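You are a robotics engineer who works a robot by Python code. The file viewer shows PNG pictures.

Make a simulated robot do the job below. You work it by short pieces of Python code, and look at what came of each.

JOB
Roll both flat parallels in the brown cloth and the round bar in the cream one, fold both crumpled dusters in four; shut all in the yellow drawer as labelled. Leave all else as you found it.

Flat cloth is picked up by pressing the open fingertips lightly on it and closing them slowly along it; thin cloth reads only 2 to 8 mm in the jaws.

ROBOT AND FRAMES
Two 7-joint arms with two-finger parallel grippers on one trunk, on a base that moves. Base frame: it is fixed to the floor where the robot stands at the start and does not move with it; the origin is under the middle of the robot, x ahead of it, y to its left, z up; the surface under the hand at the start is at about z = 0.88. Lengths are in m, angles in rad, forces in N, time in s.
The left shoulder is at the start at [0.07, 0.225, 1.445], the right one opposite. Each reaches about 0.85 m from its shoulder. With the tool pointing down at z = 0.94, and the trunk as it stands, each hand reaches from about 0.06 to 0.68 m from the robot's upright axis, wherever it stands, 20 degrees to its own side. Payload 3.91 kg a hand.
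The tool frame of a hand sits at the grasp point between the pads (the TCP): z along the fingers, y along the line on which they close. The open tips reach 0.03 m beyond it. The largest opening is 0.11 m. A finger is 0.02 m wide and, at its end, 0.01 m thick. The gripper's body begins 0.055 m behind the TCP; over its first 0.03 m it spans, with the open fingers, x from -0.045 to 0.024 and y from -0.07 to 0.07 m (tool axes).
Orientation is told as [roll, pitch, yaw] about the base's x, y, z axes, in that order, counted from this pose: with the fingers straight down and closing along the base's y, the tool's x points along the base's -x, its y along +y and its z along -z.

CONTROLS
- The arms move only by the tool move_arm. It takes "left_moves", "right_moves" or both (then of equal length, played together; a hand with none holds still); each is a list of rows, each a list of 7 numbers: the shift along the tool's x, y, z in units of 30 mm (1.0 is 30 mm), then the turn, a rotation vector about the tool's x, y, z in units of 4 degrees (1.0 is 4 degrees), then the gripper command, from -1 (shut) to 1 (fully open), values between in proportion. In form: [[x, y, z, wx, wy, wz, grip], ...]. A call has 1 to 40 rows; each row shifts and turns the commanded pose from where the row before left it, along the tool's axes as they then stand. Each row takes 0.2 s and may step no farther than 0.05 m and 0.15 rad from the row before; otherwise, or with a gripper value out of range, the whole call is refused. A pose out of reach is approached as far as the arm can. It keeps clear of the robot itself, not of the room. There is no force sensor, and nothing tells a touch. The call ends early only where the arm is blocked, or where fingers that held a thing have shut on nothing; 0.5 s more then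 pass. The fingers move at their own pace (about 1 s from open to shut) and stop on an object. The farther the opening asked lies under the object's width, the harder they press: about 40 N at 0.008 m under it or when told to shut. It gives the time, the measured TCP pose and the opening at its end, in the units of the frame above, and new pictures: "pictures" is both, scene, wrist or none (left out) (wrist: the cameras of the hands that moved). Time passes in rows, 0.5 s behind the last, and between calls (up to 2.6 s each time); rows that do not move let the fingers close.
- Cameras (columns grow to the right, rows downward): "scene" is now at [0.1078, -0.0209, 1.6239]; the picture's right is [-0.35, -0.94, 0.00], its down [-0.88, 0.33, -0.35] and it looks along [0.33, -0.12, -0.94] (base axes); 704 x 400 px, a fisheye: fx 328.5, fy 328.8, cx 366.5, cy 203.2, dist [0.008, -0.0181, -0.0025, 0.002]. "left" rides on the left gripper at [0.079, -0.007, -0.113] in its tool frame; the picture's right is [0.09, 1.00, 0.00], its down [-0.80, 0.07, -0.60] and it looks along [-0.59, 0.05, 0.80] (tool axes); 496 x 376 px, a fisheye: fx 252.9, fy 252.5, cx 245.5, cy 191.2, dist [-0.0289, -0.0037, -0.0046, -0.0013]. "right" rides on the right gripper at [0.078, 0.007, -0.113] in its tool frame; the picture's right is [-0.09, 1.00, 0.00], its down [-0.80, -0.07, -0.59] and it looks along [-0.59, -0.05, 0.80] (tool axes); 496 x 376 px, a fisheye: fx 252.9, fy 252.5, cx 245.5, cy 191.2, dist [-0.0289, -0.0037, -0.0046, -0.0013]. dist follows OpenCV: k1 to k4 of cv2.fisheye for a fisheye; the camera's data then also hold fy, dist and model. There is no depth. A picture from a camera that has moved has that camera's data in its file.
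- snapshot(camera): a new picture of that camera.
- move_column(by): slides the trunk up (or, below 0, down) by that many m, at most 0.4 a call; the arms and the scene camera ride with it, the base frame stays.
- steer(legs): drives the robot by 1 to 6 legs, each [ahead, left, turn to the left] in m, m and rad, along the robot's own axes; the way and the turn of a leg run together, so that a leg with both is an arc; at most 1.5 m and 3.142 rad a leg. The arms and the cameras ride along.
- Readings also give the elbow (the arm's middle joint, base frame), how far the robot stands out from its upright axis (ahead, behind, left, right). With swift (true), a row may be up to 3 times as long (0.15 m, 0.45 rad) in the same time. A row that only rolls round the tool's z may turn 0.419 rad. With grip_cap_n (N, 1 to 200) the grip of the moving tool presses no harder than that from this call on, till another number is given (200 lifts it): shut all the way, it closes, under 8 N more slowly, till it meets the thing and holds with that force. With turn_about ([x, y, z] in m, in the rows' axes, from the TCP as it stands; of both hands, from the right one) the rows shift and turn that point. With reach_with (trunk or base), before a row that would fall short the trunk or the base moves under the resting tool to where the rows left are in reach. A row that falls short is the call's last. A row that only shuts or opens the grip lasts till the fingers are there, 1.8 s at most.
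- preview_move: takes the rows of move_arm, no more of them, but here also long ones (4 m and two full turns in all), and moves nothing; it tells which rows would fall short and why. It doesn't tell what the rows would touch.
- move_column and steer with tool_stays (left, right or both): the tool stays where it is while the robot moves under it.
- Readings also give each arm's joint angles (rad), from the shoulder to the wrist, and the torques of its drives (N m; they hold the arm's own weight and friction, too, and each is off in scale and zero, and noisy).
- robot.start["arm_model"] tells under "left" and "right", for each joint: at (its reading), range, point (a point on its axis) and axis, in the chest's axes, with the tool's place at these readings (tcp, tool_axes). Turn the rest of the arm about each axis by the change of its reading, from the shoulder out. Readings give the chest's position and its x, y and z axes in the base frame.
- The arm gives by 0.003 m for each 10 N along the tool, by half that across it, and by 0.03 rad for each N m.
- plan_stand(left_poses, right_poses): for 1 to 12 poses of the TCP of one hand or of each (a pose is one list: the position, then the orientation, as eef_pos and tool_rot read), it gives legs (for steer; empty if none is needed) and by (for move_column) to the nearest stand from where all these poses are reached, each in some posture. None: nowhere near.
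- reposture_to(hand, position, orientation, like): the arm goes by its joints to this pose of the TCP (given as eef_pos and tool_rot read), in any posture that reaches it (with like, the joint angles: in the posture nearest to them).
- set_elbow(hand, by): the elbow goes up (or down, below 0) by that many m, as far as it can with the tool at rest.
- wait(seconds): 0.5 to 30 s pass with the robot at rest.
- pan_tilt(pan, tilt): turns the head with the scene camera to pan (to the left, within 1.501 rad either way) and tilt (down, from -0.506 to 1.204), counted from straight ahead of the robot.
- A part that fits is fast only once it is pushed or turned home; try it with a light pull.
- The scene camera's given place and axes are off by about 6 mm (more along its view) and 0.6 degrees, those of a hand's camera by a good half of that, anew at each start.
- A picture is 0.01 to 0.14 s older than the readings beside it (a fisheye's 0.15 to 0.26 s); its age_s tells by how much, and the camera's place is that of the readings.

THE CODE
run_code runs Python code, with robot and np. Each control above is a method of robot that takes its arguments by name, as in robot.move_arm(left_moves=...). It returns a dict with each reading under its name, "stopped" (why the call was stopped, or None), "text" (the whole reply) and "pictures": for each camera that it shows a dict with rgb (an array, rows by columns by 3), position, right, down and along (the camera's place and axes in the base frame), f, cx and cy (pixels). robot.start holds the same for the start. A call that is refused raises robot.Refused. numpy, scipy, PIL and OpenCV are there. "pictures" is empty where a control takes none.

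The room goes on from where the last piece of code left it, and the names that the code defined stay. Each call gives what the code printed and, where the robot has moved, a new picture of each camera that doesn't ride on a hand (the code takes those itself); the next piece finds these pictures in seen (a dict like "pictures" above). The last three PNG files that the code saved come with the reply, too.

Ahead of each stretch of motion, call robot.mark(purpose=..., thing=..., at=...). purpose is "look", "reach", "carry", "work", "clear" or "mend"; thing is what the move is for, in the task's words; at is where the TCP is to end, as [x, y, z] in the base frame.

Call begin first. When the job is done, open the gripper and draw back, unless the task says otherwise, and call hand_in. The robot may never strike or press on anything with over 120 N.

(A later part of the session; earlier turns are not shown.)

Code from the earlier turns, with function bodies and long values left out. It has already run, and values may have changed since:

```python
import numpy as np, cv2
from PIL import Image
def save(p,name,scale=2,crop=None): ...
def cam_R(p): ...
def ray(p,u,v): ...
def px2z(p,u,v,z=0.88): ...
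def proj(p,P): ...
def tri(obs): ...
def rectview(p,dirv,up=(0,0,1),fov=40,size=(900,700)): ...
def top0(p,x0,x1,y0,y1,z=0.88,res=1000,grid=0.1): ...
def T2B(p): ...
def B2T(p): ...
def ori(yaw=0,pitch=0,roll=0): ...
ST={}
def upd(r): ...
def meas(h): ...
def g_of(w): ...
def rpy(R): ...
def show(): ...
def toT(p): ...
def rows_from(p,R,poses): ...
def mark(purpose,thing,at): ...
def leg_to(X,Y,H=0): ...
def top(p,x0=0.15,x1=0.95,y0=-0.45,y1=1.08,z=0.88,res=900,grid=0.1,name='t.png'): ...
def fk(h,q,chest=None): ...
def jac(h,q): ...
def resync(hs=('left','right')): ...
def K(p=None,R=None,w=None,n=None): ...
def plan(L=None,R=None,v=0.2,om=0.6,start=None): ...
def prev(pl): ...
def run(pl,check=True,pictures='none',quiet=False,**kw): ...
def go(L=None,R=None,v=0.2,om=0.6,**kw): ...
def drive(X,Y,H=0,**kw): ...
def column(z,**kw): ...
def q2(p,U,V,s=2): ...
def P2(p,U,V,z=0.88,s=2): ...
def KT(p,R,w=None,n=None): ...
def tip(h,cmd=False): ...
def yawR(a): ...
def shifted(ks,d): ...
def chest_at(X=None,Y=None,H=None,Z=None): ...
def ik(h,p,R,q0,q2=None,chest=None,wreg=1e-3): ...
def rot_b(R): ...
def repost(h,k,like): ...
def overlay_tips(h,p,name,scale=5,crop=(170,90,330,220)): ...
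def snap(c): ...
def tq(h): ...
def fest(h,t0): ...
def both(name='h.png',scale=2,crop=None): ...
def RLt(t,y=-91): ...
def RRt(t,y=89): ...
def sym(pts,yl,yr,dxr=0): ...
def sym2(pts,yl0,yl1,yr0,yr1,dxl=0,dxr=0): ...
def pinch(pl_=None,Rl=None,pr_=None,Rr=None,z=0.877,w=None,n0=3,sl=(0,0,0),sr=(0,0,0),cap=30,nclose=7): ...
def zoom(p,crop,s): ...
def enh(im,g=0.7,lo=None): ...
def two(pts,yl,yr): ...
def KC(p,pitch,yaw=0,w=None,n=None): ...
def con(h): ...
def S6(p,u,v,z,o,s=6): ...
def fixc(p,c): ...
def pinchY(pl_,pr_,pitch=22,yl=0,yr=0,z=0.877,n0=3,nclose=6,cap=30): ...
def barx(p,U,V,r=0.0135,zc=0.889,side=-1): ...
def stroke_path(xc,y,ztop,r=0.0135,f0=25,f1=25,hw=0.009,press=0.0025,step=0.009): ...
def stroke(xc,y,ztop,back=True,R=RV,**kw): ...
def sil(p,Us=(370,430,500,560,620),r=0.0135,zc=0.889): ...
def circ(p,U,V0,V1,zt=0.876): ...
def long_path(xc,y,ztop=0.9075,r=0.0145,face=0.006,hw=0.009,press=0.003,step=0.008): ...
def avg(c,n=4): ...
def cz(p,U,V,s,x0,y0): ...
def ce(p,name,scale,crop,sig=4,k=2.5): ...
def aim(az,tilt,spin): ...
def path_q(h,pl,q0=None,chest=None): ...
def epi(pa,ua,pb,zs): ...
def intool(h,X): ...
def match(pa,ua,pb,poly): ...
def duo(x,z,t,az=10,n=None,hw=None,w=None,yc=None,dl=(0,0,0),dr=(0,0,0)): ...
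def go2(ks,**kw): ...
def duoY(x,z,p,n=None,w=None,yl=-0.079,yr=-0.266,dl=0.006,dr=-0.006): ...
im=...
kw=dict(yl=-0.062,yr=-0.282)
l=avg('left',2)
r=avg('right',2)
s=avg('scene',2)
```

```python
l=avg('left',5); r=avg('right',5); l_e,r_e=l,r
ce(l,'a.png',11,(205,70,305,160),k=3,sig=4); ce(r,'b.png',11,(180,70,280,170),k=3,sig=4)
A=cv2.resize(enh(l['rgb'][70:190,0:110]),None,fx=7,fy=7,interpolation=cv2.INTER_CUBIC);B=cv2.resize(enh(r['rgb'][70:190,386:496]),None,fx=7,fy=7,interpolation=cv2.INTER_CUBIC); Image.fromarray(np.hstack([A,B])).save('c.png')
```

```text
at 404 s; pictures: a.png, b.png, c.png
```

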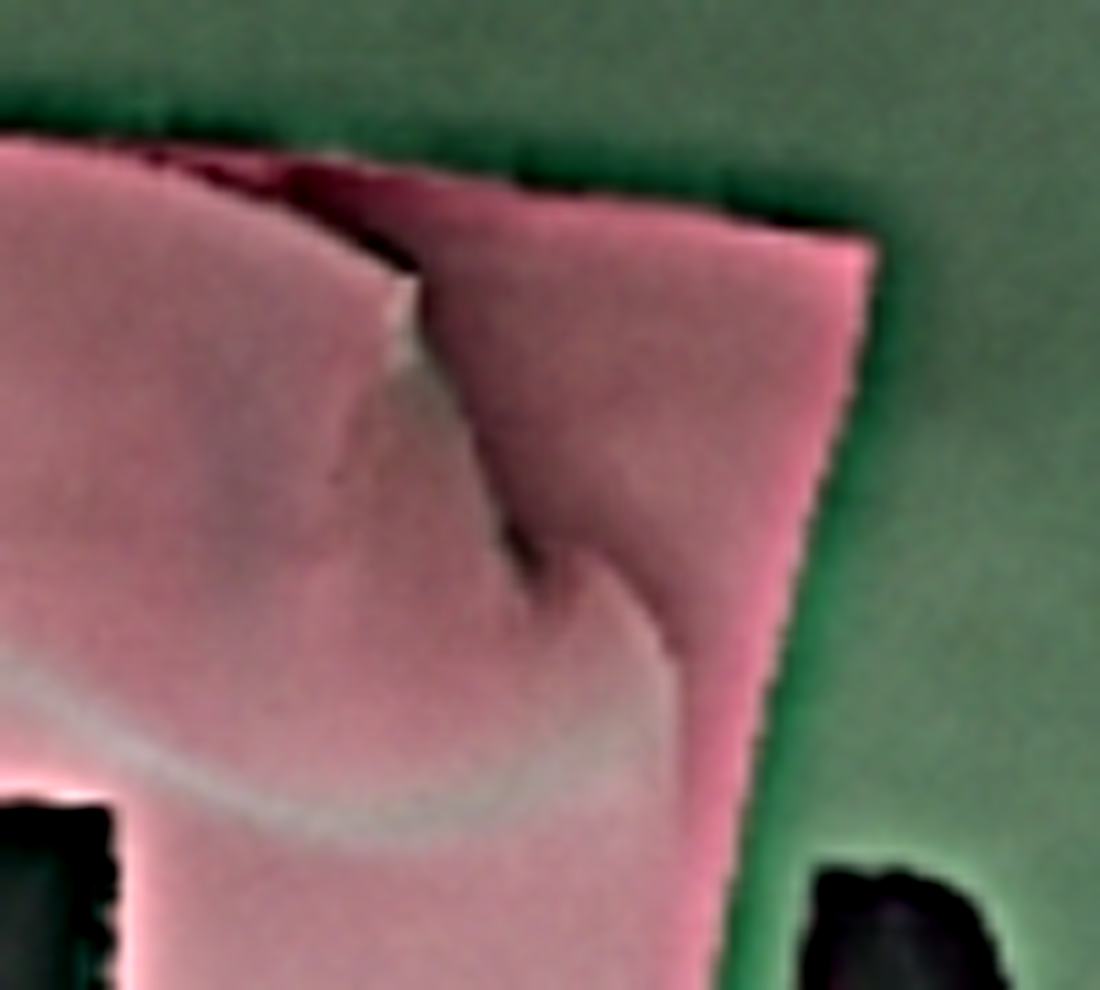

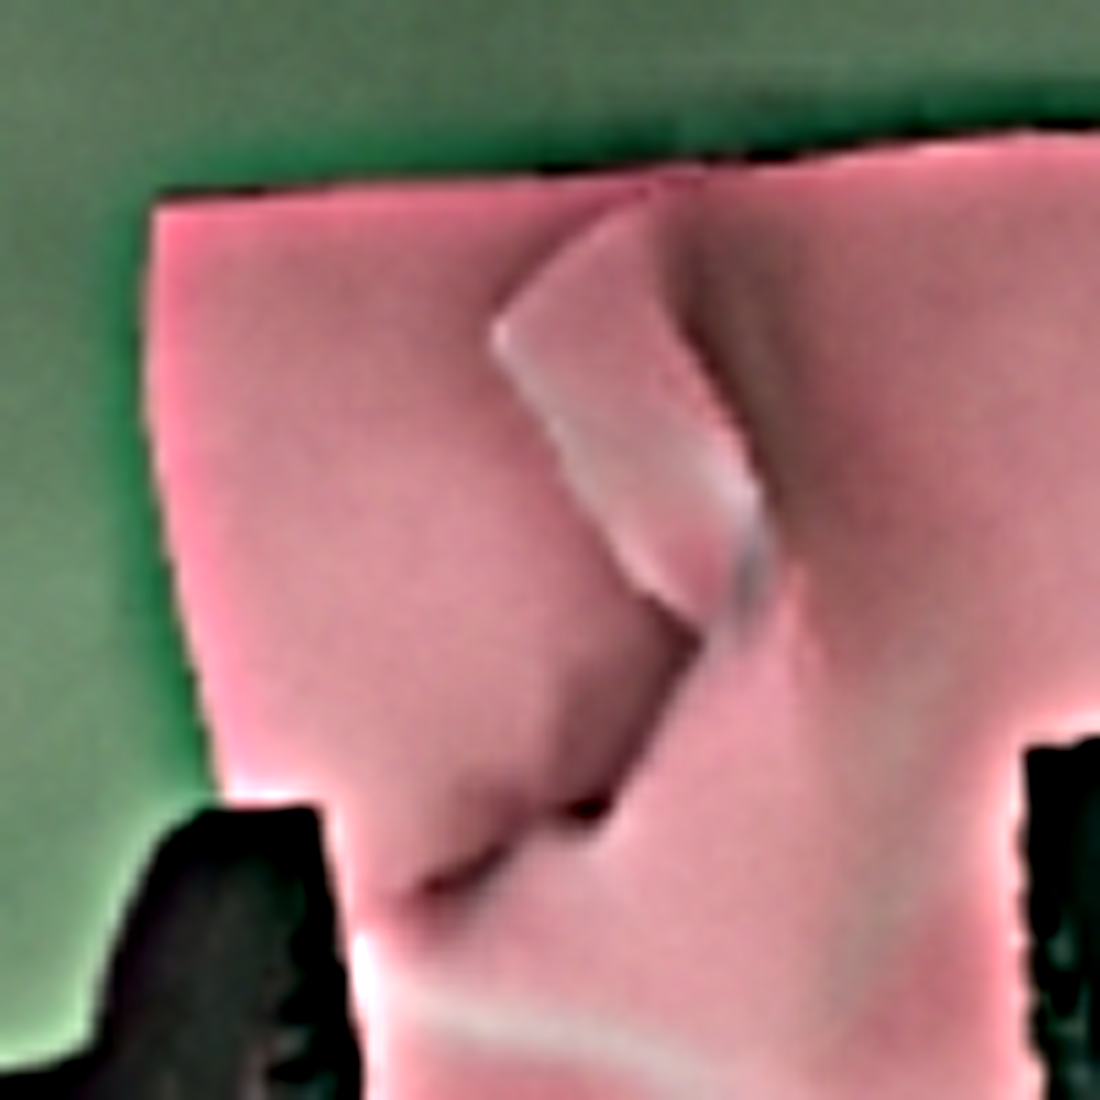

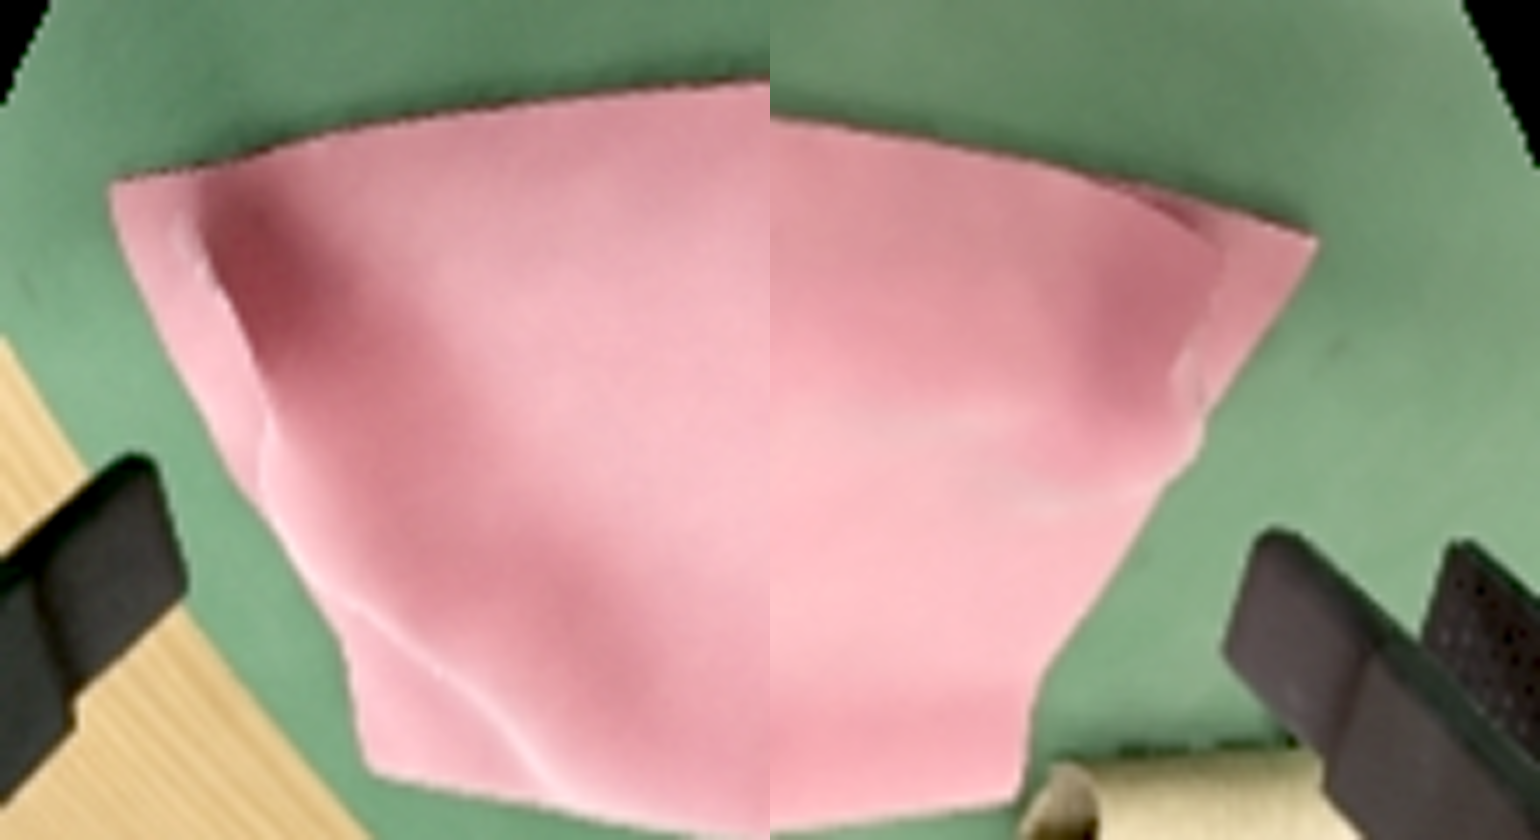

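```python
print('L apex',tri([cz(l,418,278,11,205,70),cz(r,452,252,7,386,70)]))
print('L hump',tri([cz(l,680,680,11,205,70),cz(r,430,455,7,386,70)]))
print('R tip',tri([cz(r,497,335,11,180,70),cz(l,178,228,7,0,70)]))
print('R ridge',tri([cz(r,760,500,11,180,70),cz(l,240,320,7,0,70)]))
print('R apex',tri([cz(r,650,200,11,180,70),cz(l,200,200,7,0,70)]))
for nm,p,uv,x0 in[('Lopen',l,(150,155),205),('Lcorner',l,(878,243),205),('Lfoot',l,(535,590),205),('Rcorner',r,(155,208),180),('Rnear',r,(700,175),180),('Rtip',r,(497,335),180),('Rfoot',r,(700,630),180),('Rfoot2',r,(605,820),180),('Rside',r,(420,890),180)]:
    print(nm,[np.round(px2z(*cz(p,*uv,11,x0,70),z),4) for z in(0.879,0.89)])
ce(s,'c.png',8,(295,190,435,265),k=3,sig=3)
```

```text
L apex (array([ 0.40477289, -0.06612794,  0.88976387]), [array([ 0.1, -0.9]), array([-0.1,  0.6])])
L hump (array([ 0.44725419, -0.04251711,  0.88793235]), [array([-0.3,  2.5]), array([-0. , -1.9])])
R tip (array([ 0.40412409, -0.29323549,  0.88524527]), [array([-0.1, -1.6]), array([-0. ,  1.3])])
R ridge (array([ 0.41537486, -0.27543265,  0.89501919]), [array([-0.1, -0.4]), array([0. , 0.3])])
R apex (array([ 0.39615309, -0.28128847,  0.88592728]), [array([0.1, 1.8]), array([ 0.1, -1.4])])
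Lopen [array([ 0.4038, -0.0856,  0.879 ]), array([ 0.3965, -0.0846,  0.89  ])]
Lcorner [array([ 0.4061, -0.0333,  0.879 ]), array([ 0.3986, -0.0357,  0.89  ])]
Lfoot [array([ 0.444 , -0.0542,  0.879 ]), array([ 0.434 , -0.0552,  0.89  ])]
Rcorner [array([ 0.3948, -0.3172,  0.879 ]), array([ 0.3874, -0.3144,  0.89  ])]
Rnear [array([ 0.3974, -0.2777,  0.879 ]), array([ 0.3898, -0.2775,  0.89  ])]
Rtip [array([ 0.4107, -0.2941,  0.879 ]), array([ 0.4021, -0.2928,  0.89  ])]
Rfoot [array([ 0.4442, -0.2814,  0.879 ]), array([ 0.4335, -0.281 ,  0.89  ])]
Rfoot2 [array([ 0.4672, -0.2918,  0.879 ]), array([ 0.455 , -0.2907,  0.89  ])]
Rside [array([ 0.4746, -0.3099,  0.879 ]), array([ 0.4619, -0.3076,  0.89  ])]
at 404 s; pictures: c.png
```

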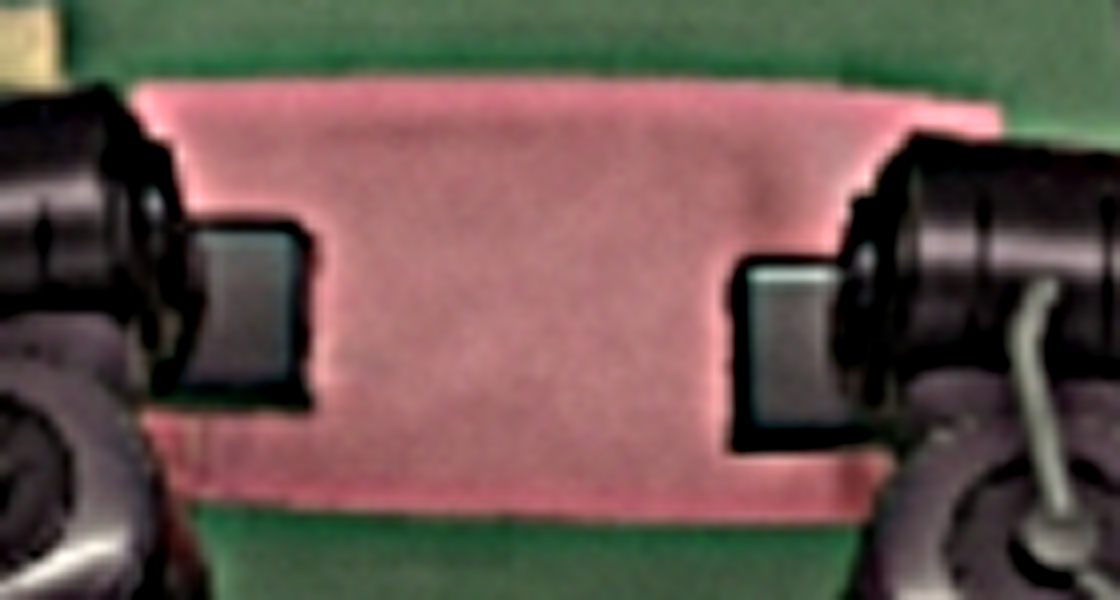

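```python
mark('mend','pink duster, tucked corner',[0.408,-0.068,0.93])
go([KC([0.411,-0.067,0.90],22,0,w=0.024,n=2),KC([0.411,-0.067,0.8835],22,0,n=2),K(w=0.0,n=4),K(n=1)],
   [KC([0.403,-0.279,0.925],22,0,w=0.012,n=2),KC([0.403,-0.279,0.91],22,0,n=2),K(n=4),K(n=1)],grip_cap_n=8)
if ST['left_width']>0.0005: go([KC([0.411,-0.067,0.905],22,0,n=3)],None)
l=avg('left',3); r=avg('right',3)
ce(l,'a.png',8,(195,80,335,200),k=3,sig=3); ce(r,'b.png',8,(170,80,300,200),k=3,sig=3); ce(r,'c.png',10,(410,85,496,175),k=2.5,sig=3)
```

```text
left err mm [0.4 0.8 0.5] rot 0.49 w 0.0029 tq [8.65, -3.93, -1.47, 8.13, -0.12, 0.35, 0.02]
right err mm [ 0.1 -1.1  0.9] rot 0.29 w 0.0117 tq [6.91, -3.51, -0.46, 10.89, 0.05, 0.34, -0.13]
left err mm [ 0.1  0.2 -0.2] rot 0.49 w 0.0029 tq [9.37, -3.61, -1.69, 8.28, 0.0, 0.34, 0.05]
at 414 s; pictures: scene, a.png, b.png, c.png
```

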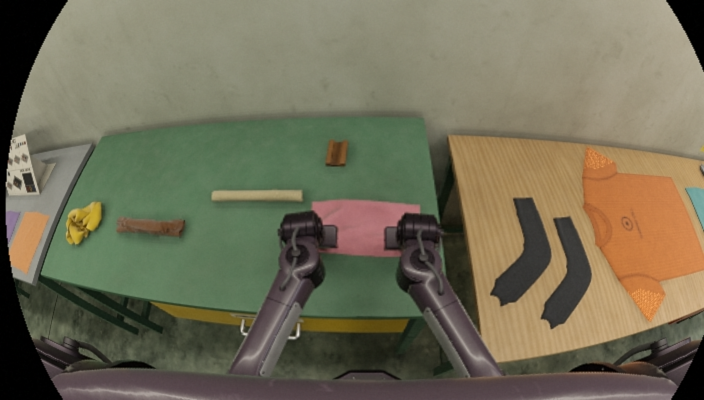

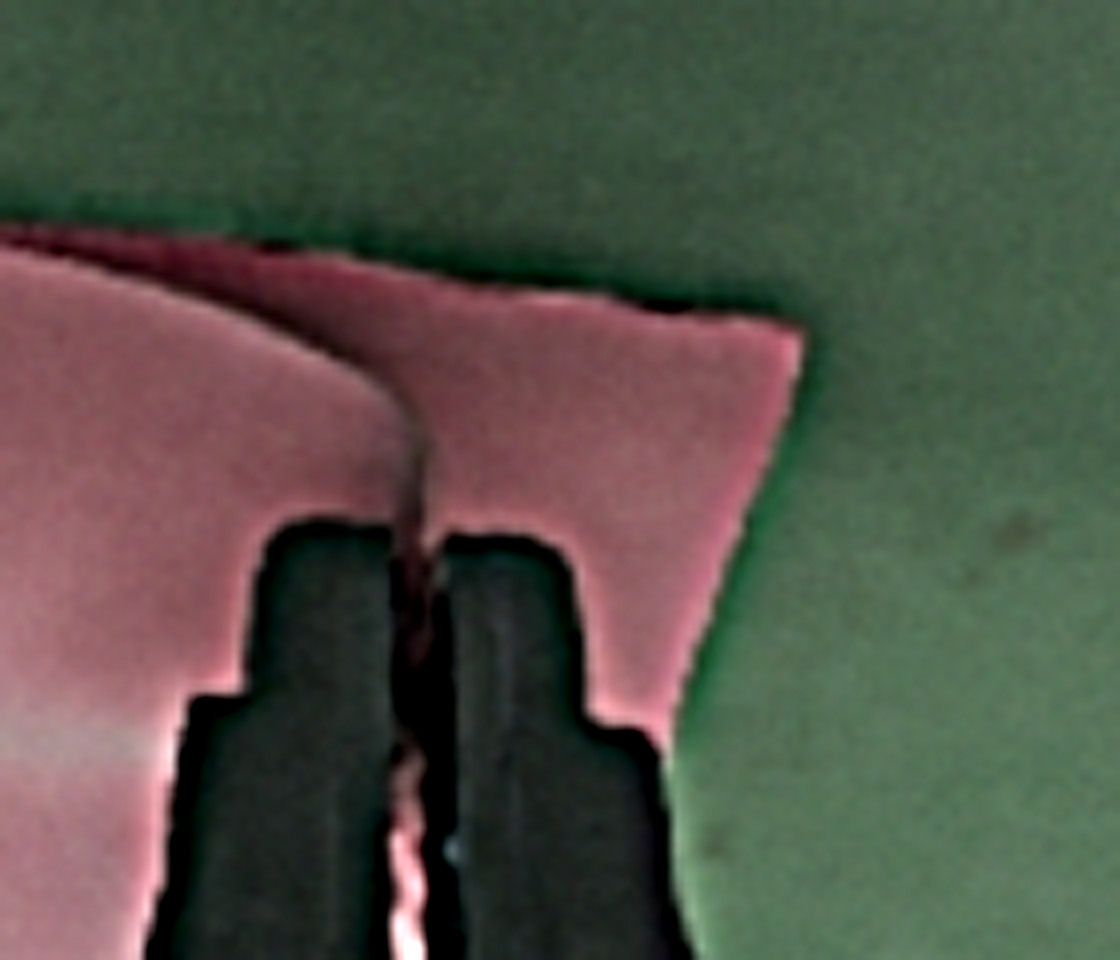

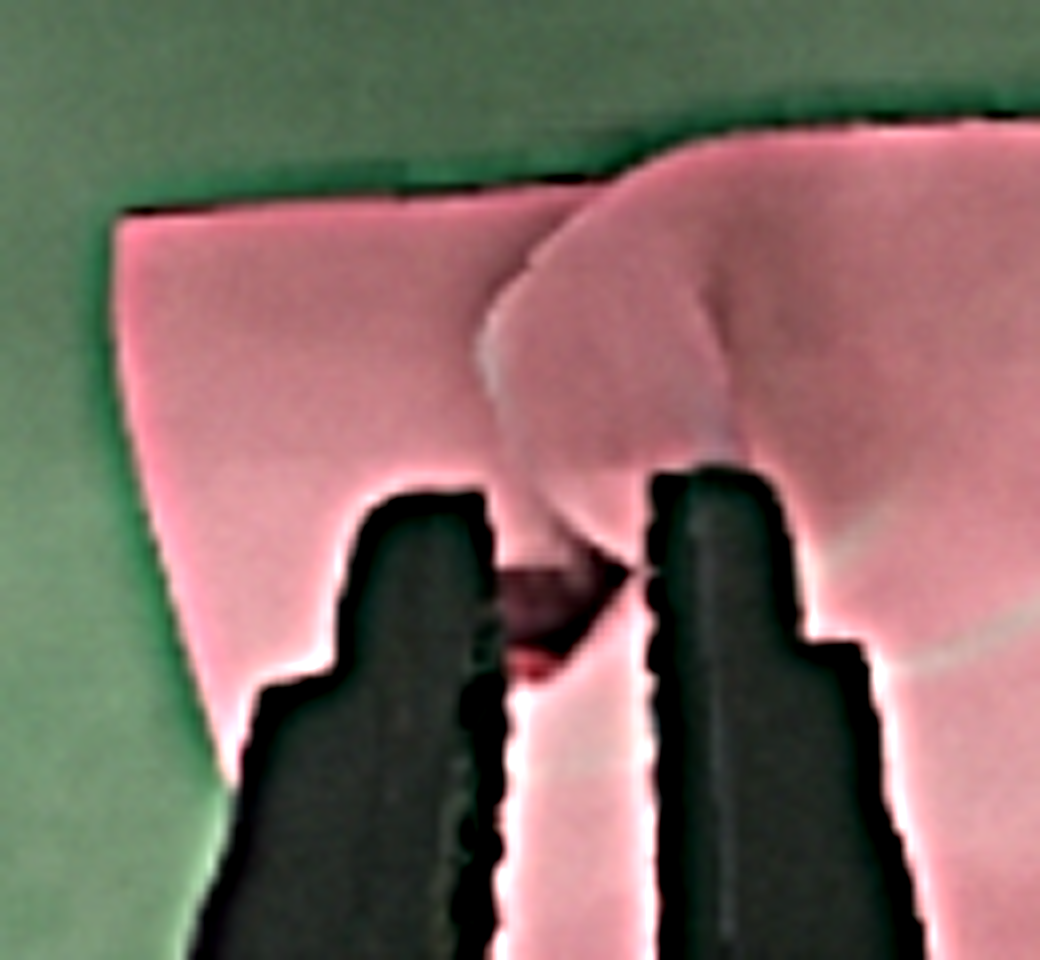

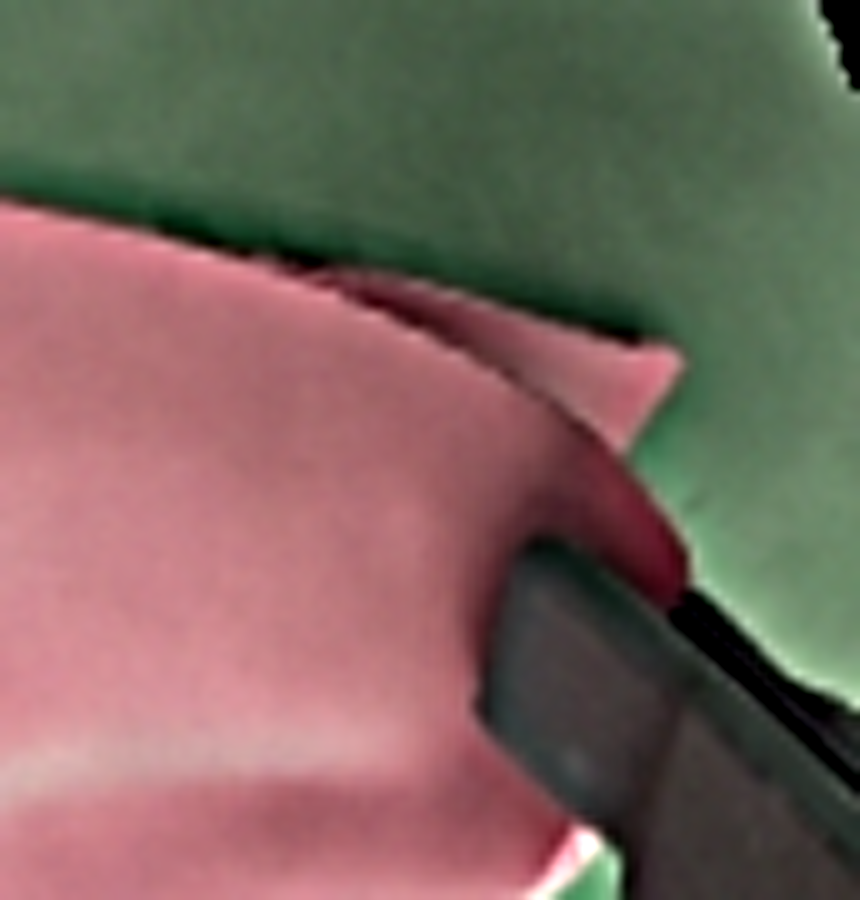

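```python
go([KC([0.411,-0.067,0.895],22,0,n=2),KC([0.412,-0.08,0.888],22,0,n=2),KC([0.413,-0.096,0.8855],22,0,n=2)],None)
l=avg('left',3); r=avg('right',3)
ce(l,'a.png',7,(185,80,355,210),k=3,sig=3); ce(r,'c.png',9,(390,85,496,185),k=2.5,sig=3)
```

```text
left err mm [ 0.4  0.2 -0.1] rot 0.46 w 0.0029 tq [9.04, -5.29, -1.78, 8.07, -0.17, 0.36, 0.06]
at 416 s; pictures: scene, a.png, c.png
```

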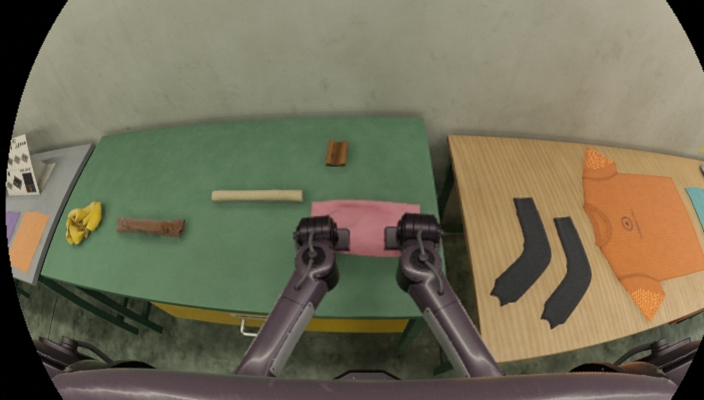

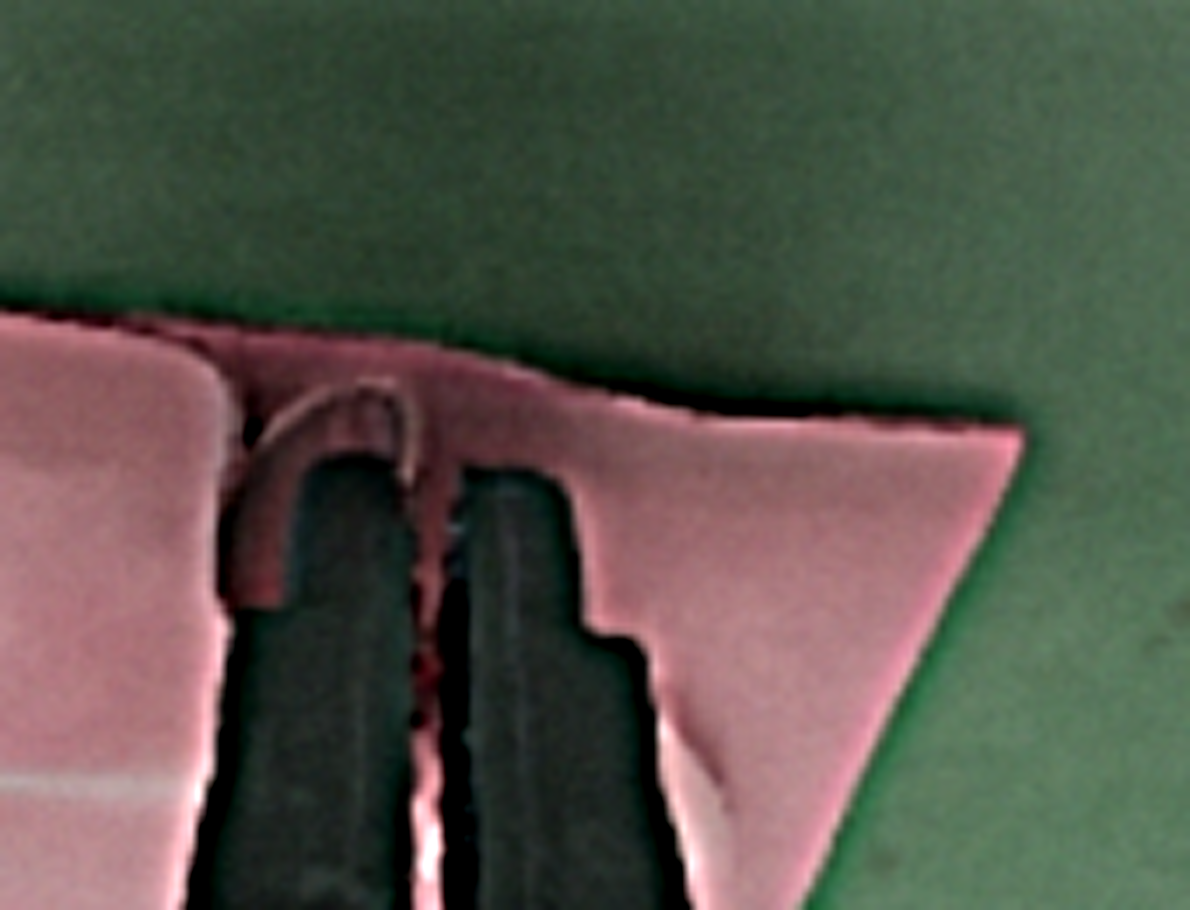

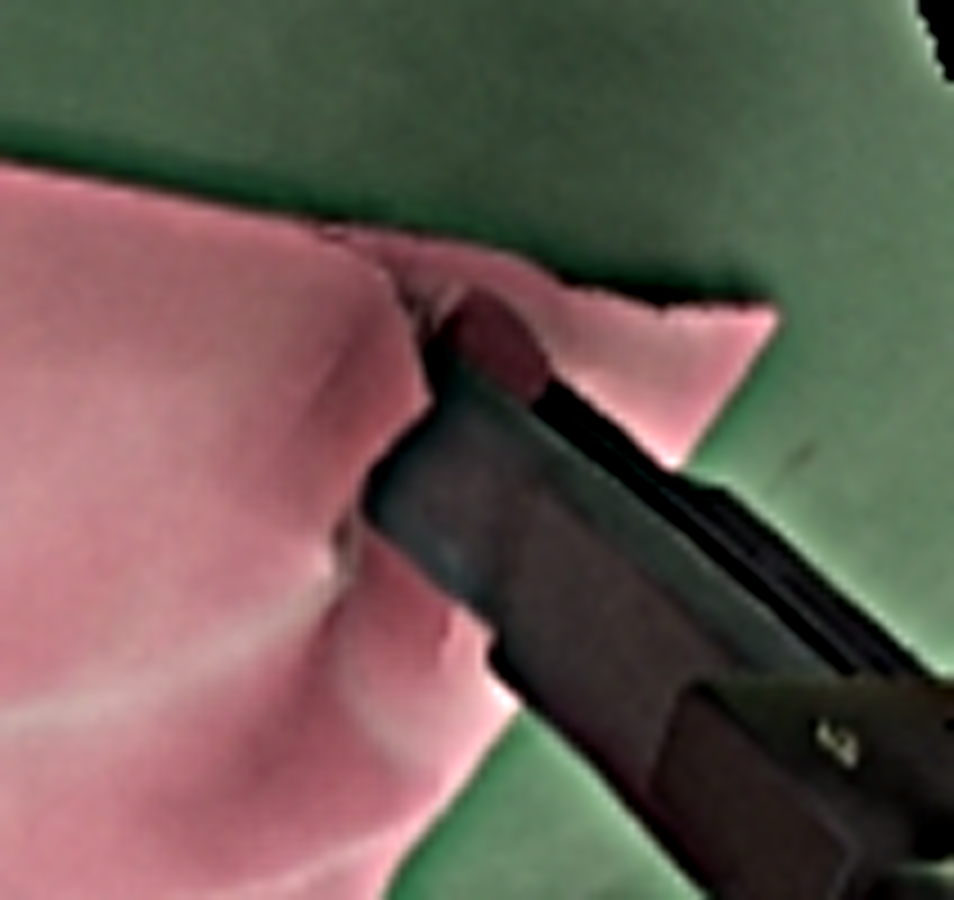

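```python
go([KC([0.414,-0.085,0.897],28,0,n=2),KC([0.425,-0.075,0.925],55,0,n=4)],None)
l=avg('left',4); r=avg('right',3)
ce(l,'a.png',7,(175,60,335,200),k=3,sig=3); ce(r,'c.png',9,(390,85,496,185),k=2.5,sig=3); show()
```

```text
left err mm [0.4 0.6 0. ] rot 0.37 w 0.0029 tq [6.15, -3.96, -1.6, 8.27, 0.09, 0.74, 0.01]
left [ 0.406  -0.0744  0.9496] rpy [  0.5 -54.8  -0.5] w 0.0029 q [-0.257, 0.01, -0.4, 1.62, 0.403, -0.4, -0.017] elb [-0.08  0.03  1.15]
right [ 0.3998 -0.2792  0.942 ] rpy [ -0.  -21.7   0.1] w 0.0117 q [-0.023, -0.033, -0.422, 1.569, 0.497, -1.164, -0.08] elb [-0.01 -0.39  1.14]
t 417.6 robot [-0.089 -0.186] 0.005 chest z 1.444 stopped None
at 418 s; pictures: scene, a.png, c.png
```

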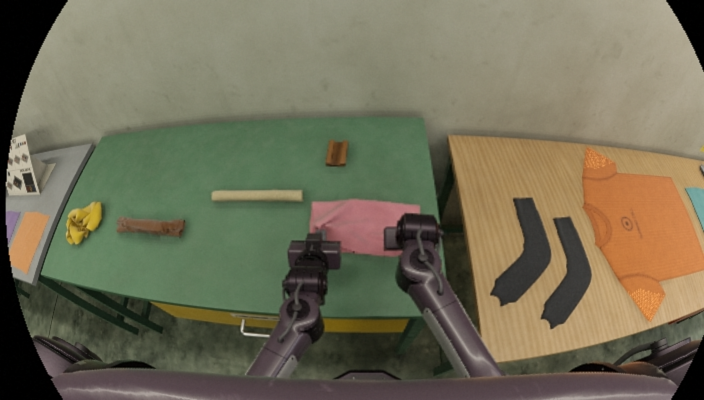

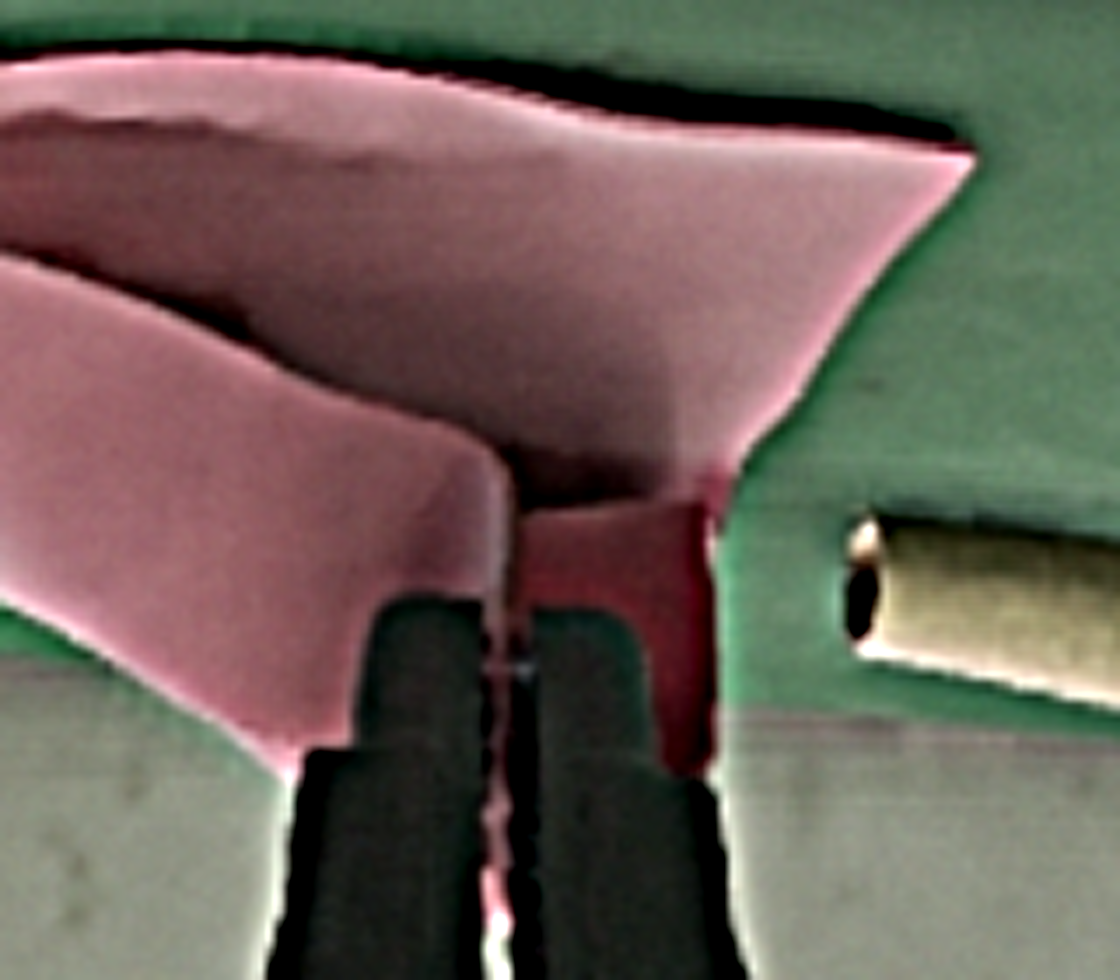

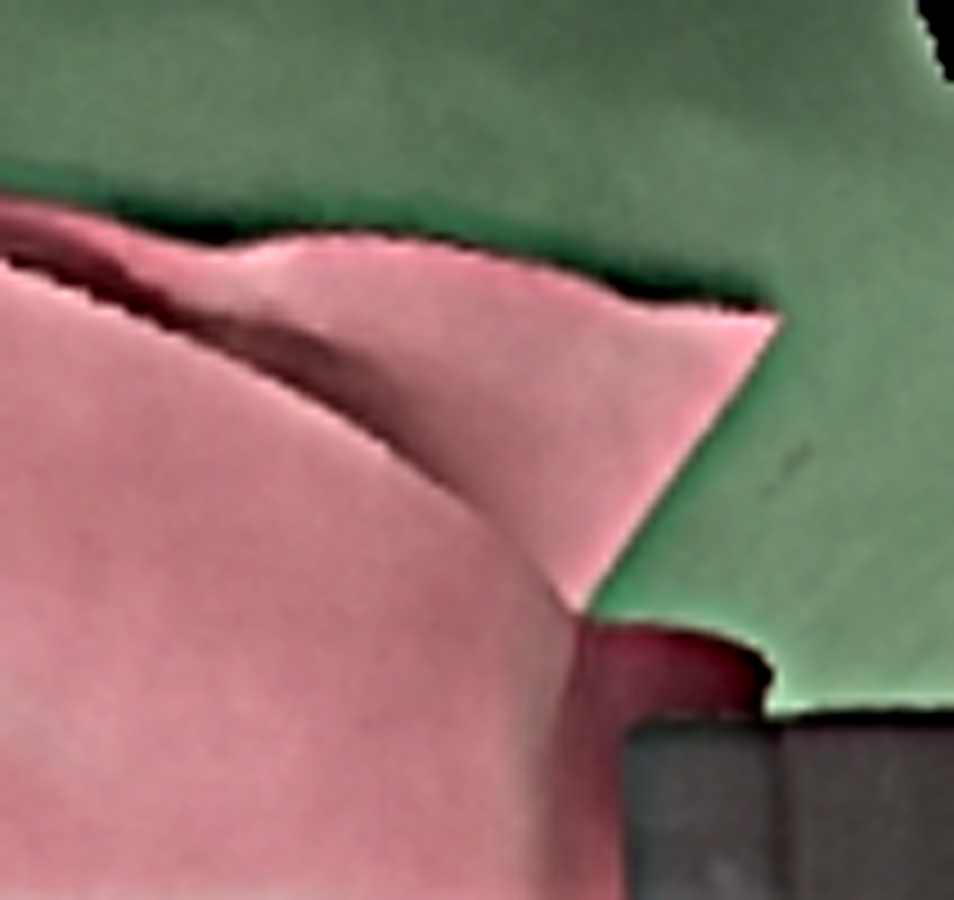

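```python
go([KC([0.413,-0.066,0.903],12,0,n=6),KC([0.411,-0.067,0.894],10,0,n=1),KC([0.411,-0.082,0.8865],10,0,n=2),KC([0.411,-0.087,0.8845],10,0,n=1),KC([0.411,-0.069,0.8845],10,0,n=3)],None,om=0.7)
l=avg('left',4); r=avg('right',3)
ce(l,'a.png',7,(175,80,335,220),k=3,sig=3); ce(r,'c.png',9,(390,85,496,185),k=2.5,sig=3)
```

```text
left err mm [ 0.1  0.8 -0. ] rot 0.25 w 0.0029 tq [11.07, -3.64, -1.73, 7.33, 0.1, 0.19, 0.09]
at 421 s; pictures: scene, a.png, c.png
```

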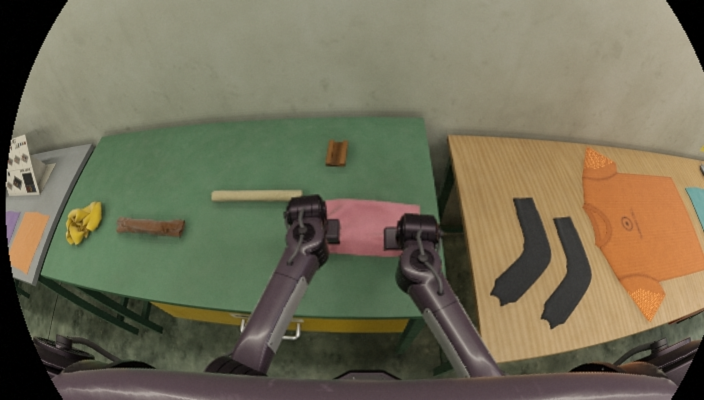

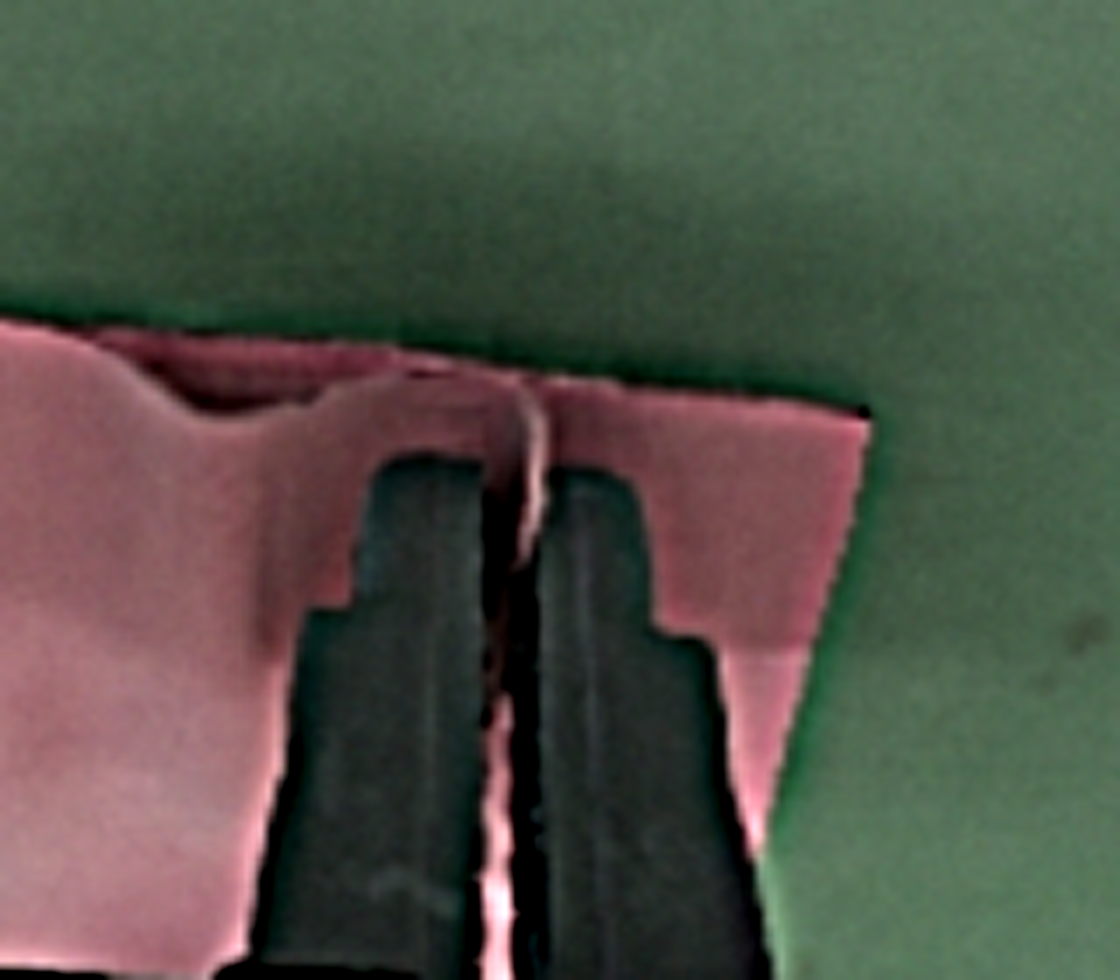

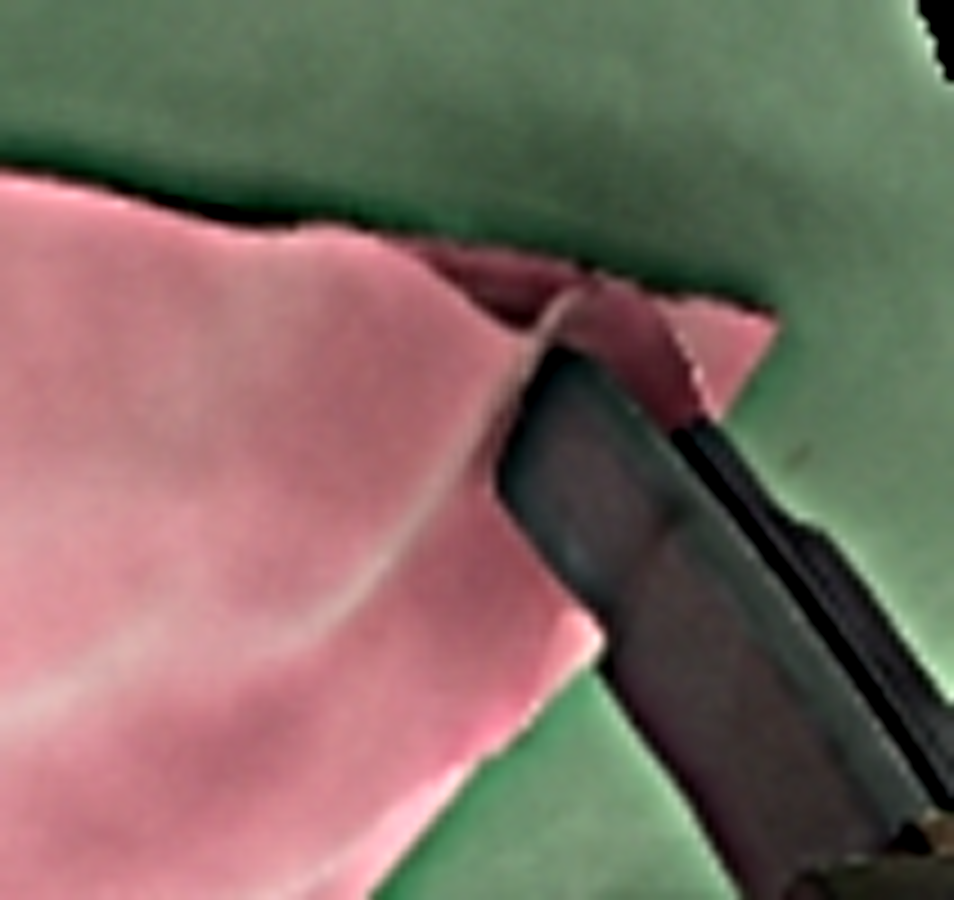

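```python
r=avg('right',5); l=avg('left',4)
ce(r,'b.png',8,(170,80,300,200),k=3,sig=3); ce(l,'a.png',10,(0,80,110,190),k=2.5,sig=3)
print(con('right'))
for uv in[(480,350),(620,180),(720,350),(630,570),(115,215)]: print([np.round(px2z(*cz(r,*uv,8,170,80),z),4) for z in(0.879,0.885,0.895)])
```

```text
[ 0.4023715  -0.27919212  0.91089902]
[array([ 0.4149, -0.2869,  0.879 ]), array([ 0.4093, -0.2862,  0.885 ]), array([ 0.3999, -0.2851,  0.895 ])]
[array([ 0.3958, -0.2725,  0.879 ]), array([ 0.391 , -0.2724,  0.885 ]), array([ 0.3831, -0.2724,  0.895 ])]
[array([ 0.4174, -0.2645,  0.879 ]), array([ 0.4117, -0.2648,  0.885 ]), array([ 0.4022, -0.2653,  0.895 ])]
[array([ 0.4486, -0.275 ,  0.879 ]), array([ 0.4416, -0.2749,  0.885 ]), array([ 0.4298, -0.2746,  0.895 ])]
[array([ 0.3935, -0.3168,  0.879 ]), array([ 0.3889, -0.3148,  0.885 ]), array([ 0.381 , -0.3116,  0.895 ])]
at 421 s; pictures: b.png, a.png
```

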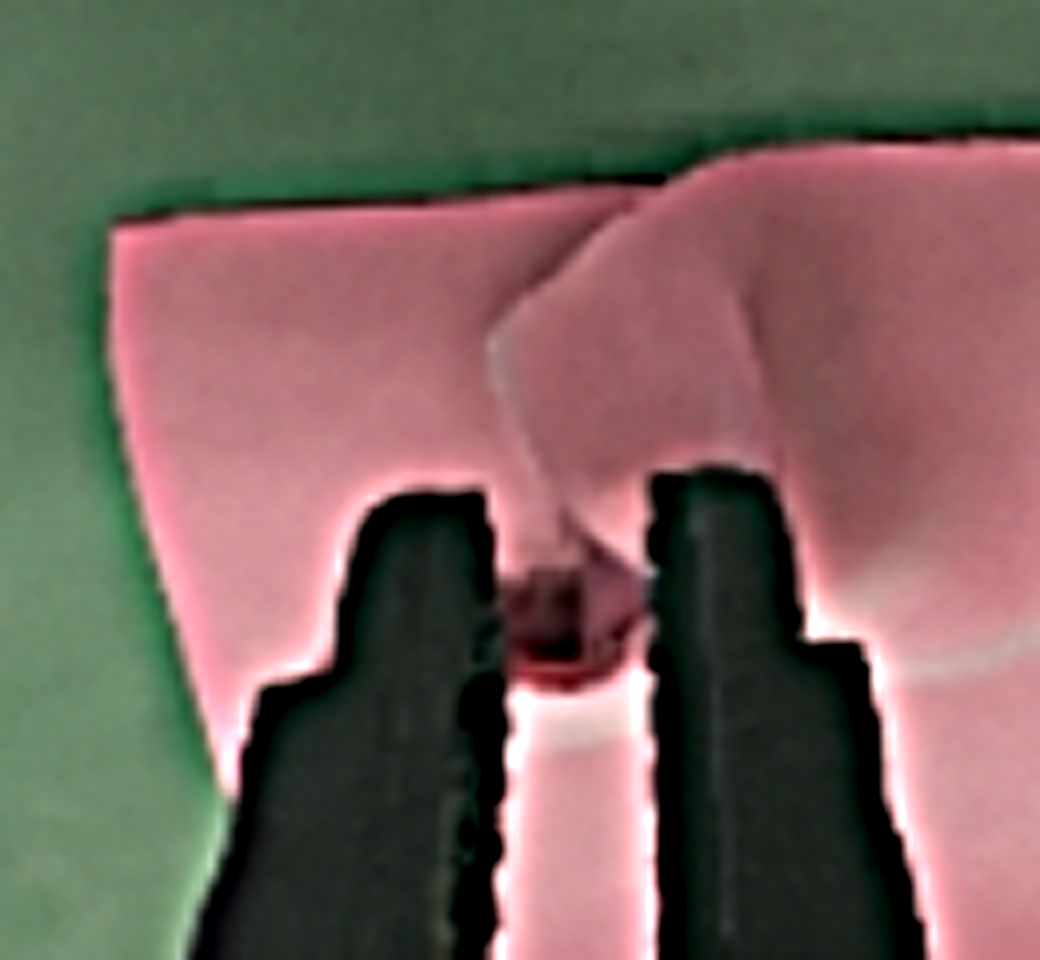

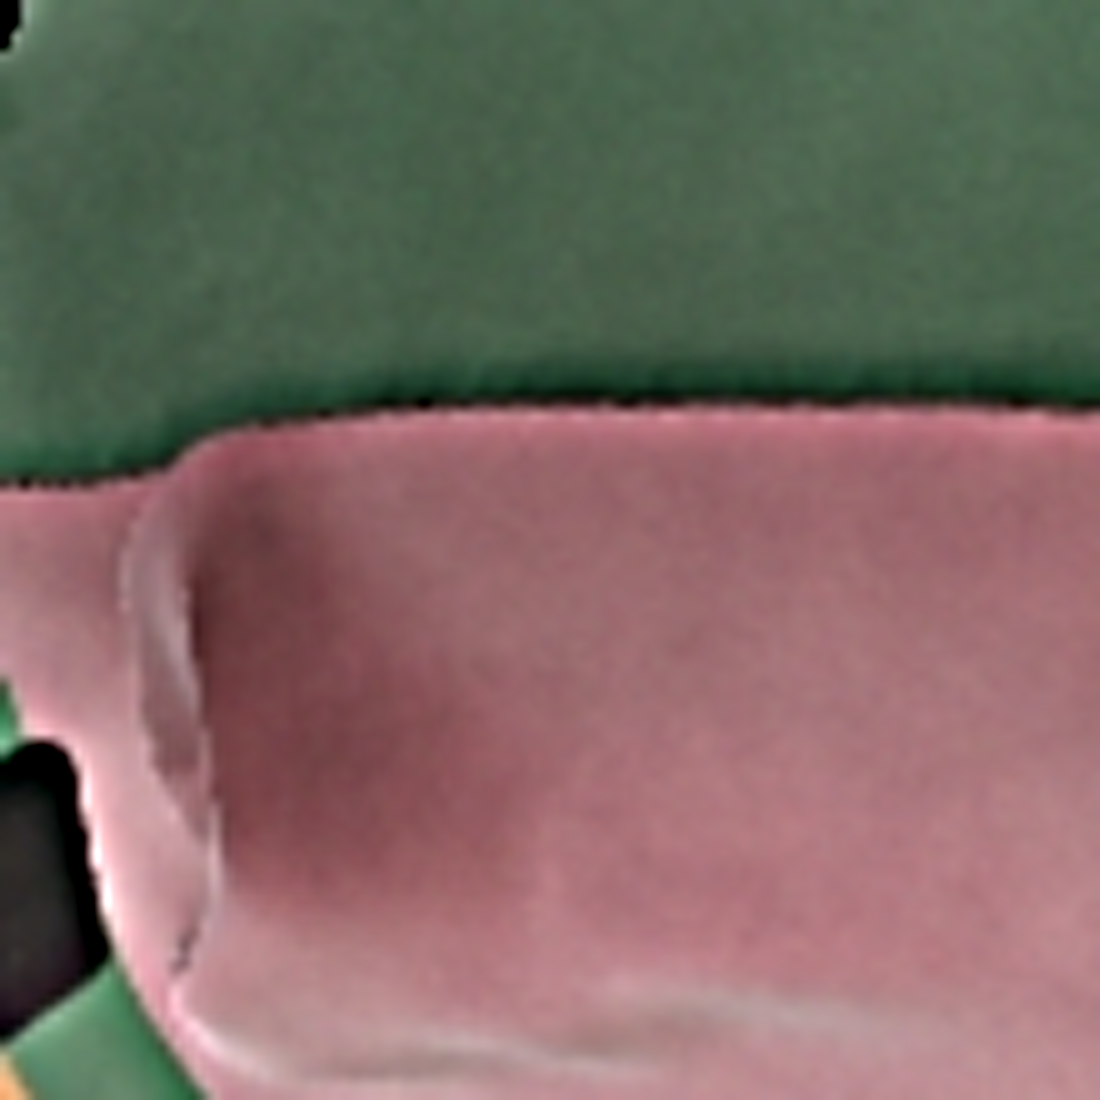

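```python
mark('mend','pink duster, right corner',[0.40,-0.31,0.912])
go([KC([0.411,-0.069,0.8805],10,0,n=2),K(n=2),K(n=5)],
   [KC([0.404,-0.283,0.893],10,0,w=0.004,n=2),KC([0.404,-0.284,0.8815],10,0,n=2),KC([0.399,-0.309,0.8815],10,0,n=5)])
l=avg('left',3); r=avg('right',3)
ce(r,'b.png',7,(150,90,330,220),k=3,sig=3); ce(l,'a.png',4,(0,80,320,220),k=2.5,sig=3)
```

```text
left err mm [-0.1  0.7  2.3] rot 0.32 w 0.0029 tq [9.46, -3.9, -1.35, 6.14, -0.09, 0.12, 0.04]
right err mm [-1.1 -0.1  0.8] rot 0.12 w 0.0042 tq [7.44, -1.87, -0.11, 9.84, 0.17, 0.13, -0.13]
at 423 s; pictures: scene, b.png, a.png
```

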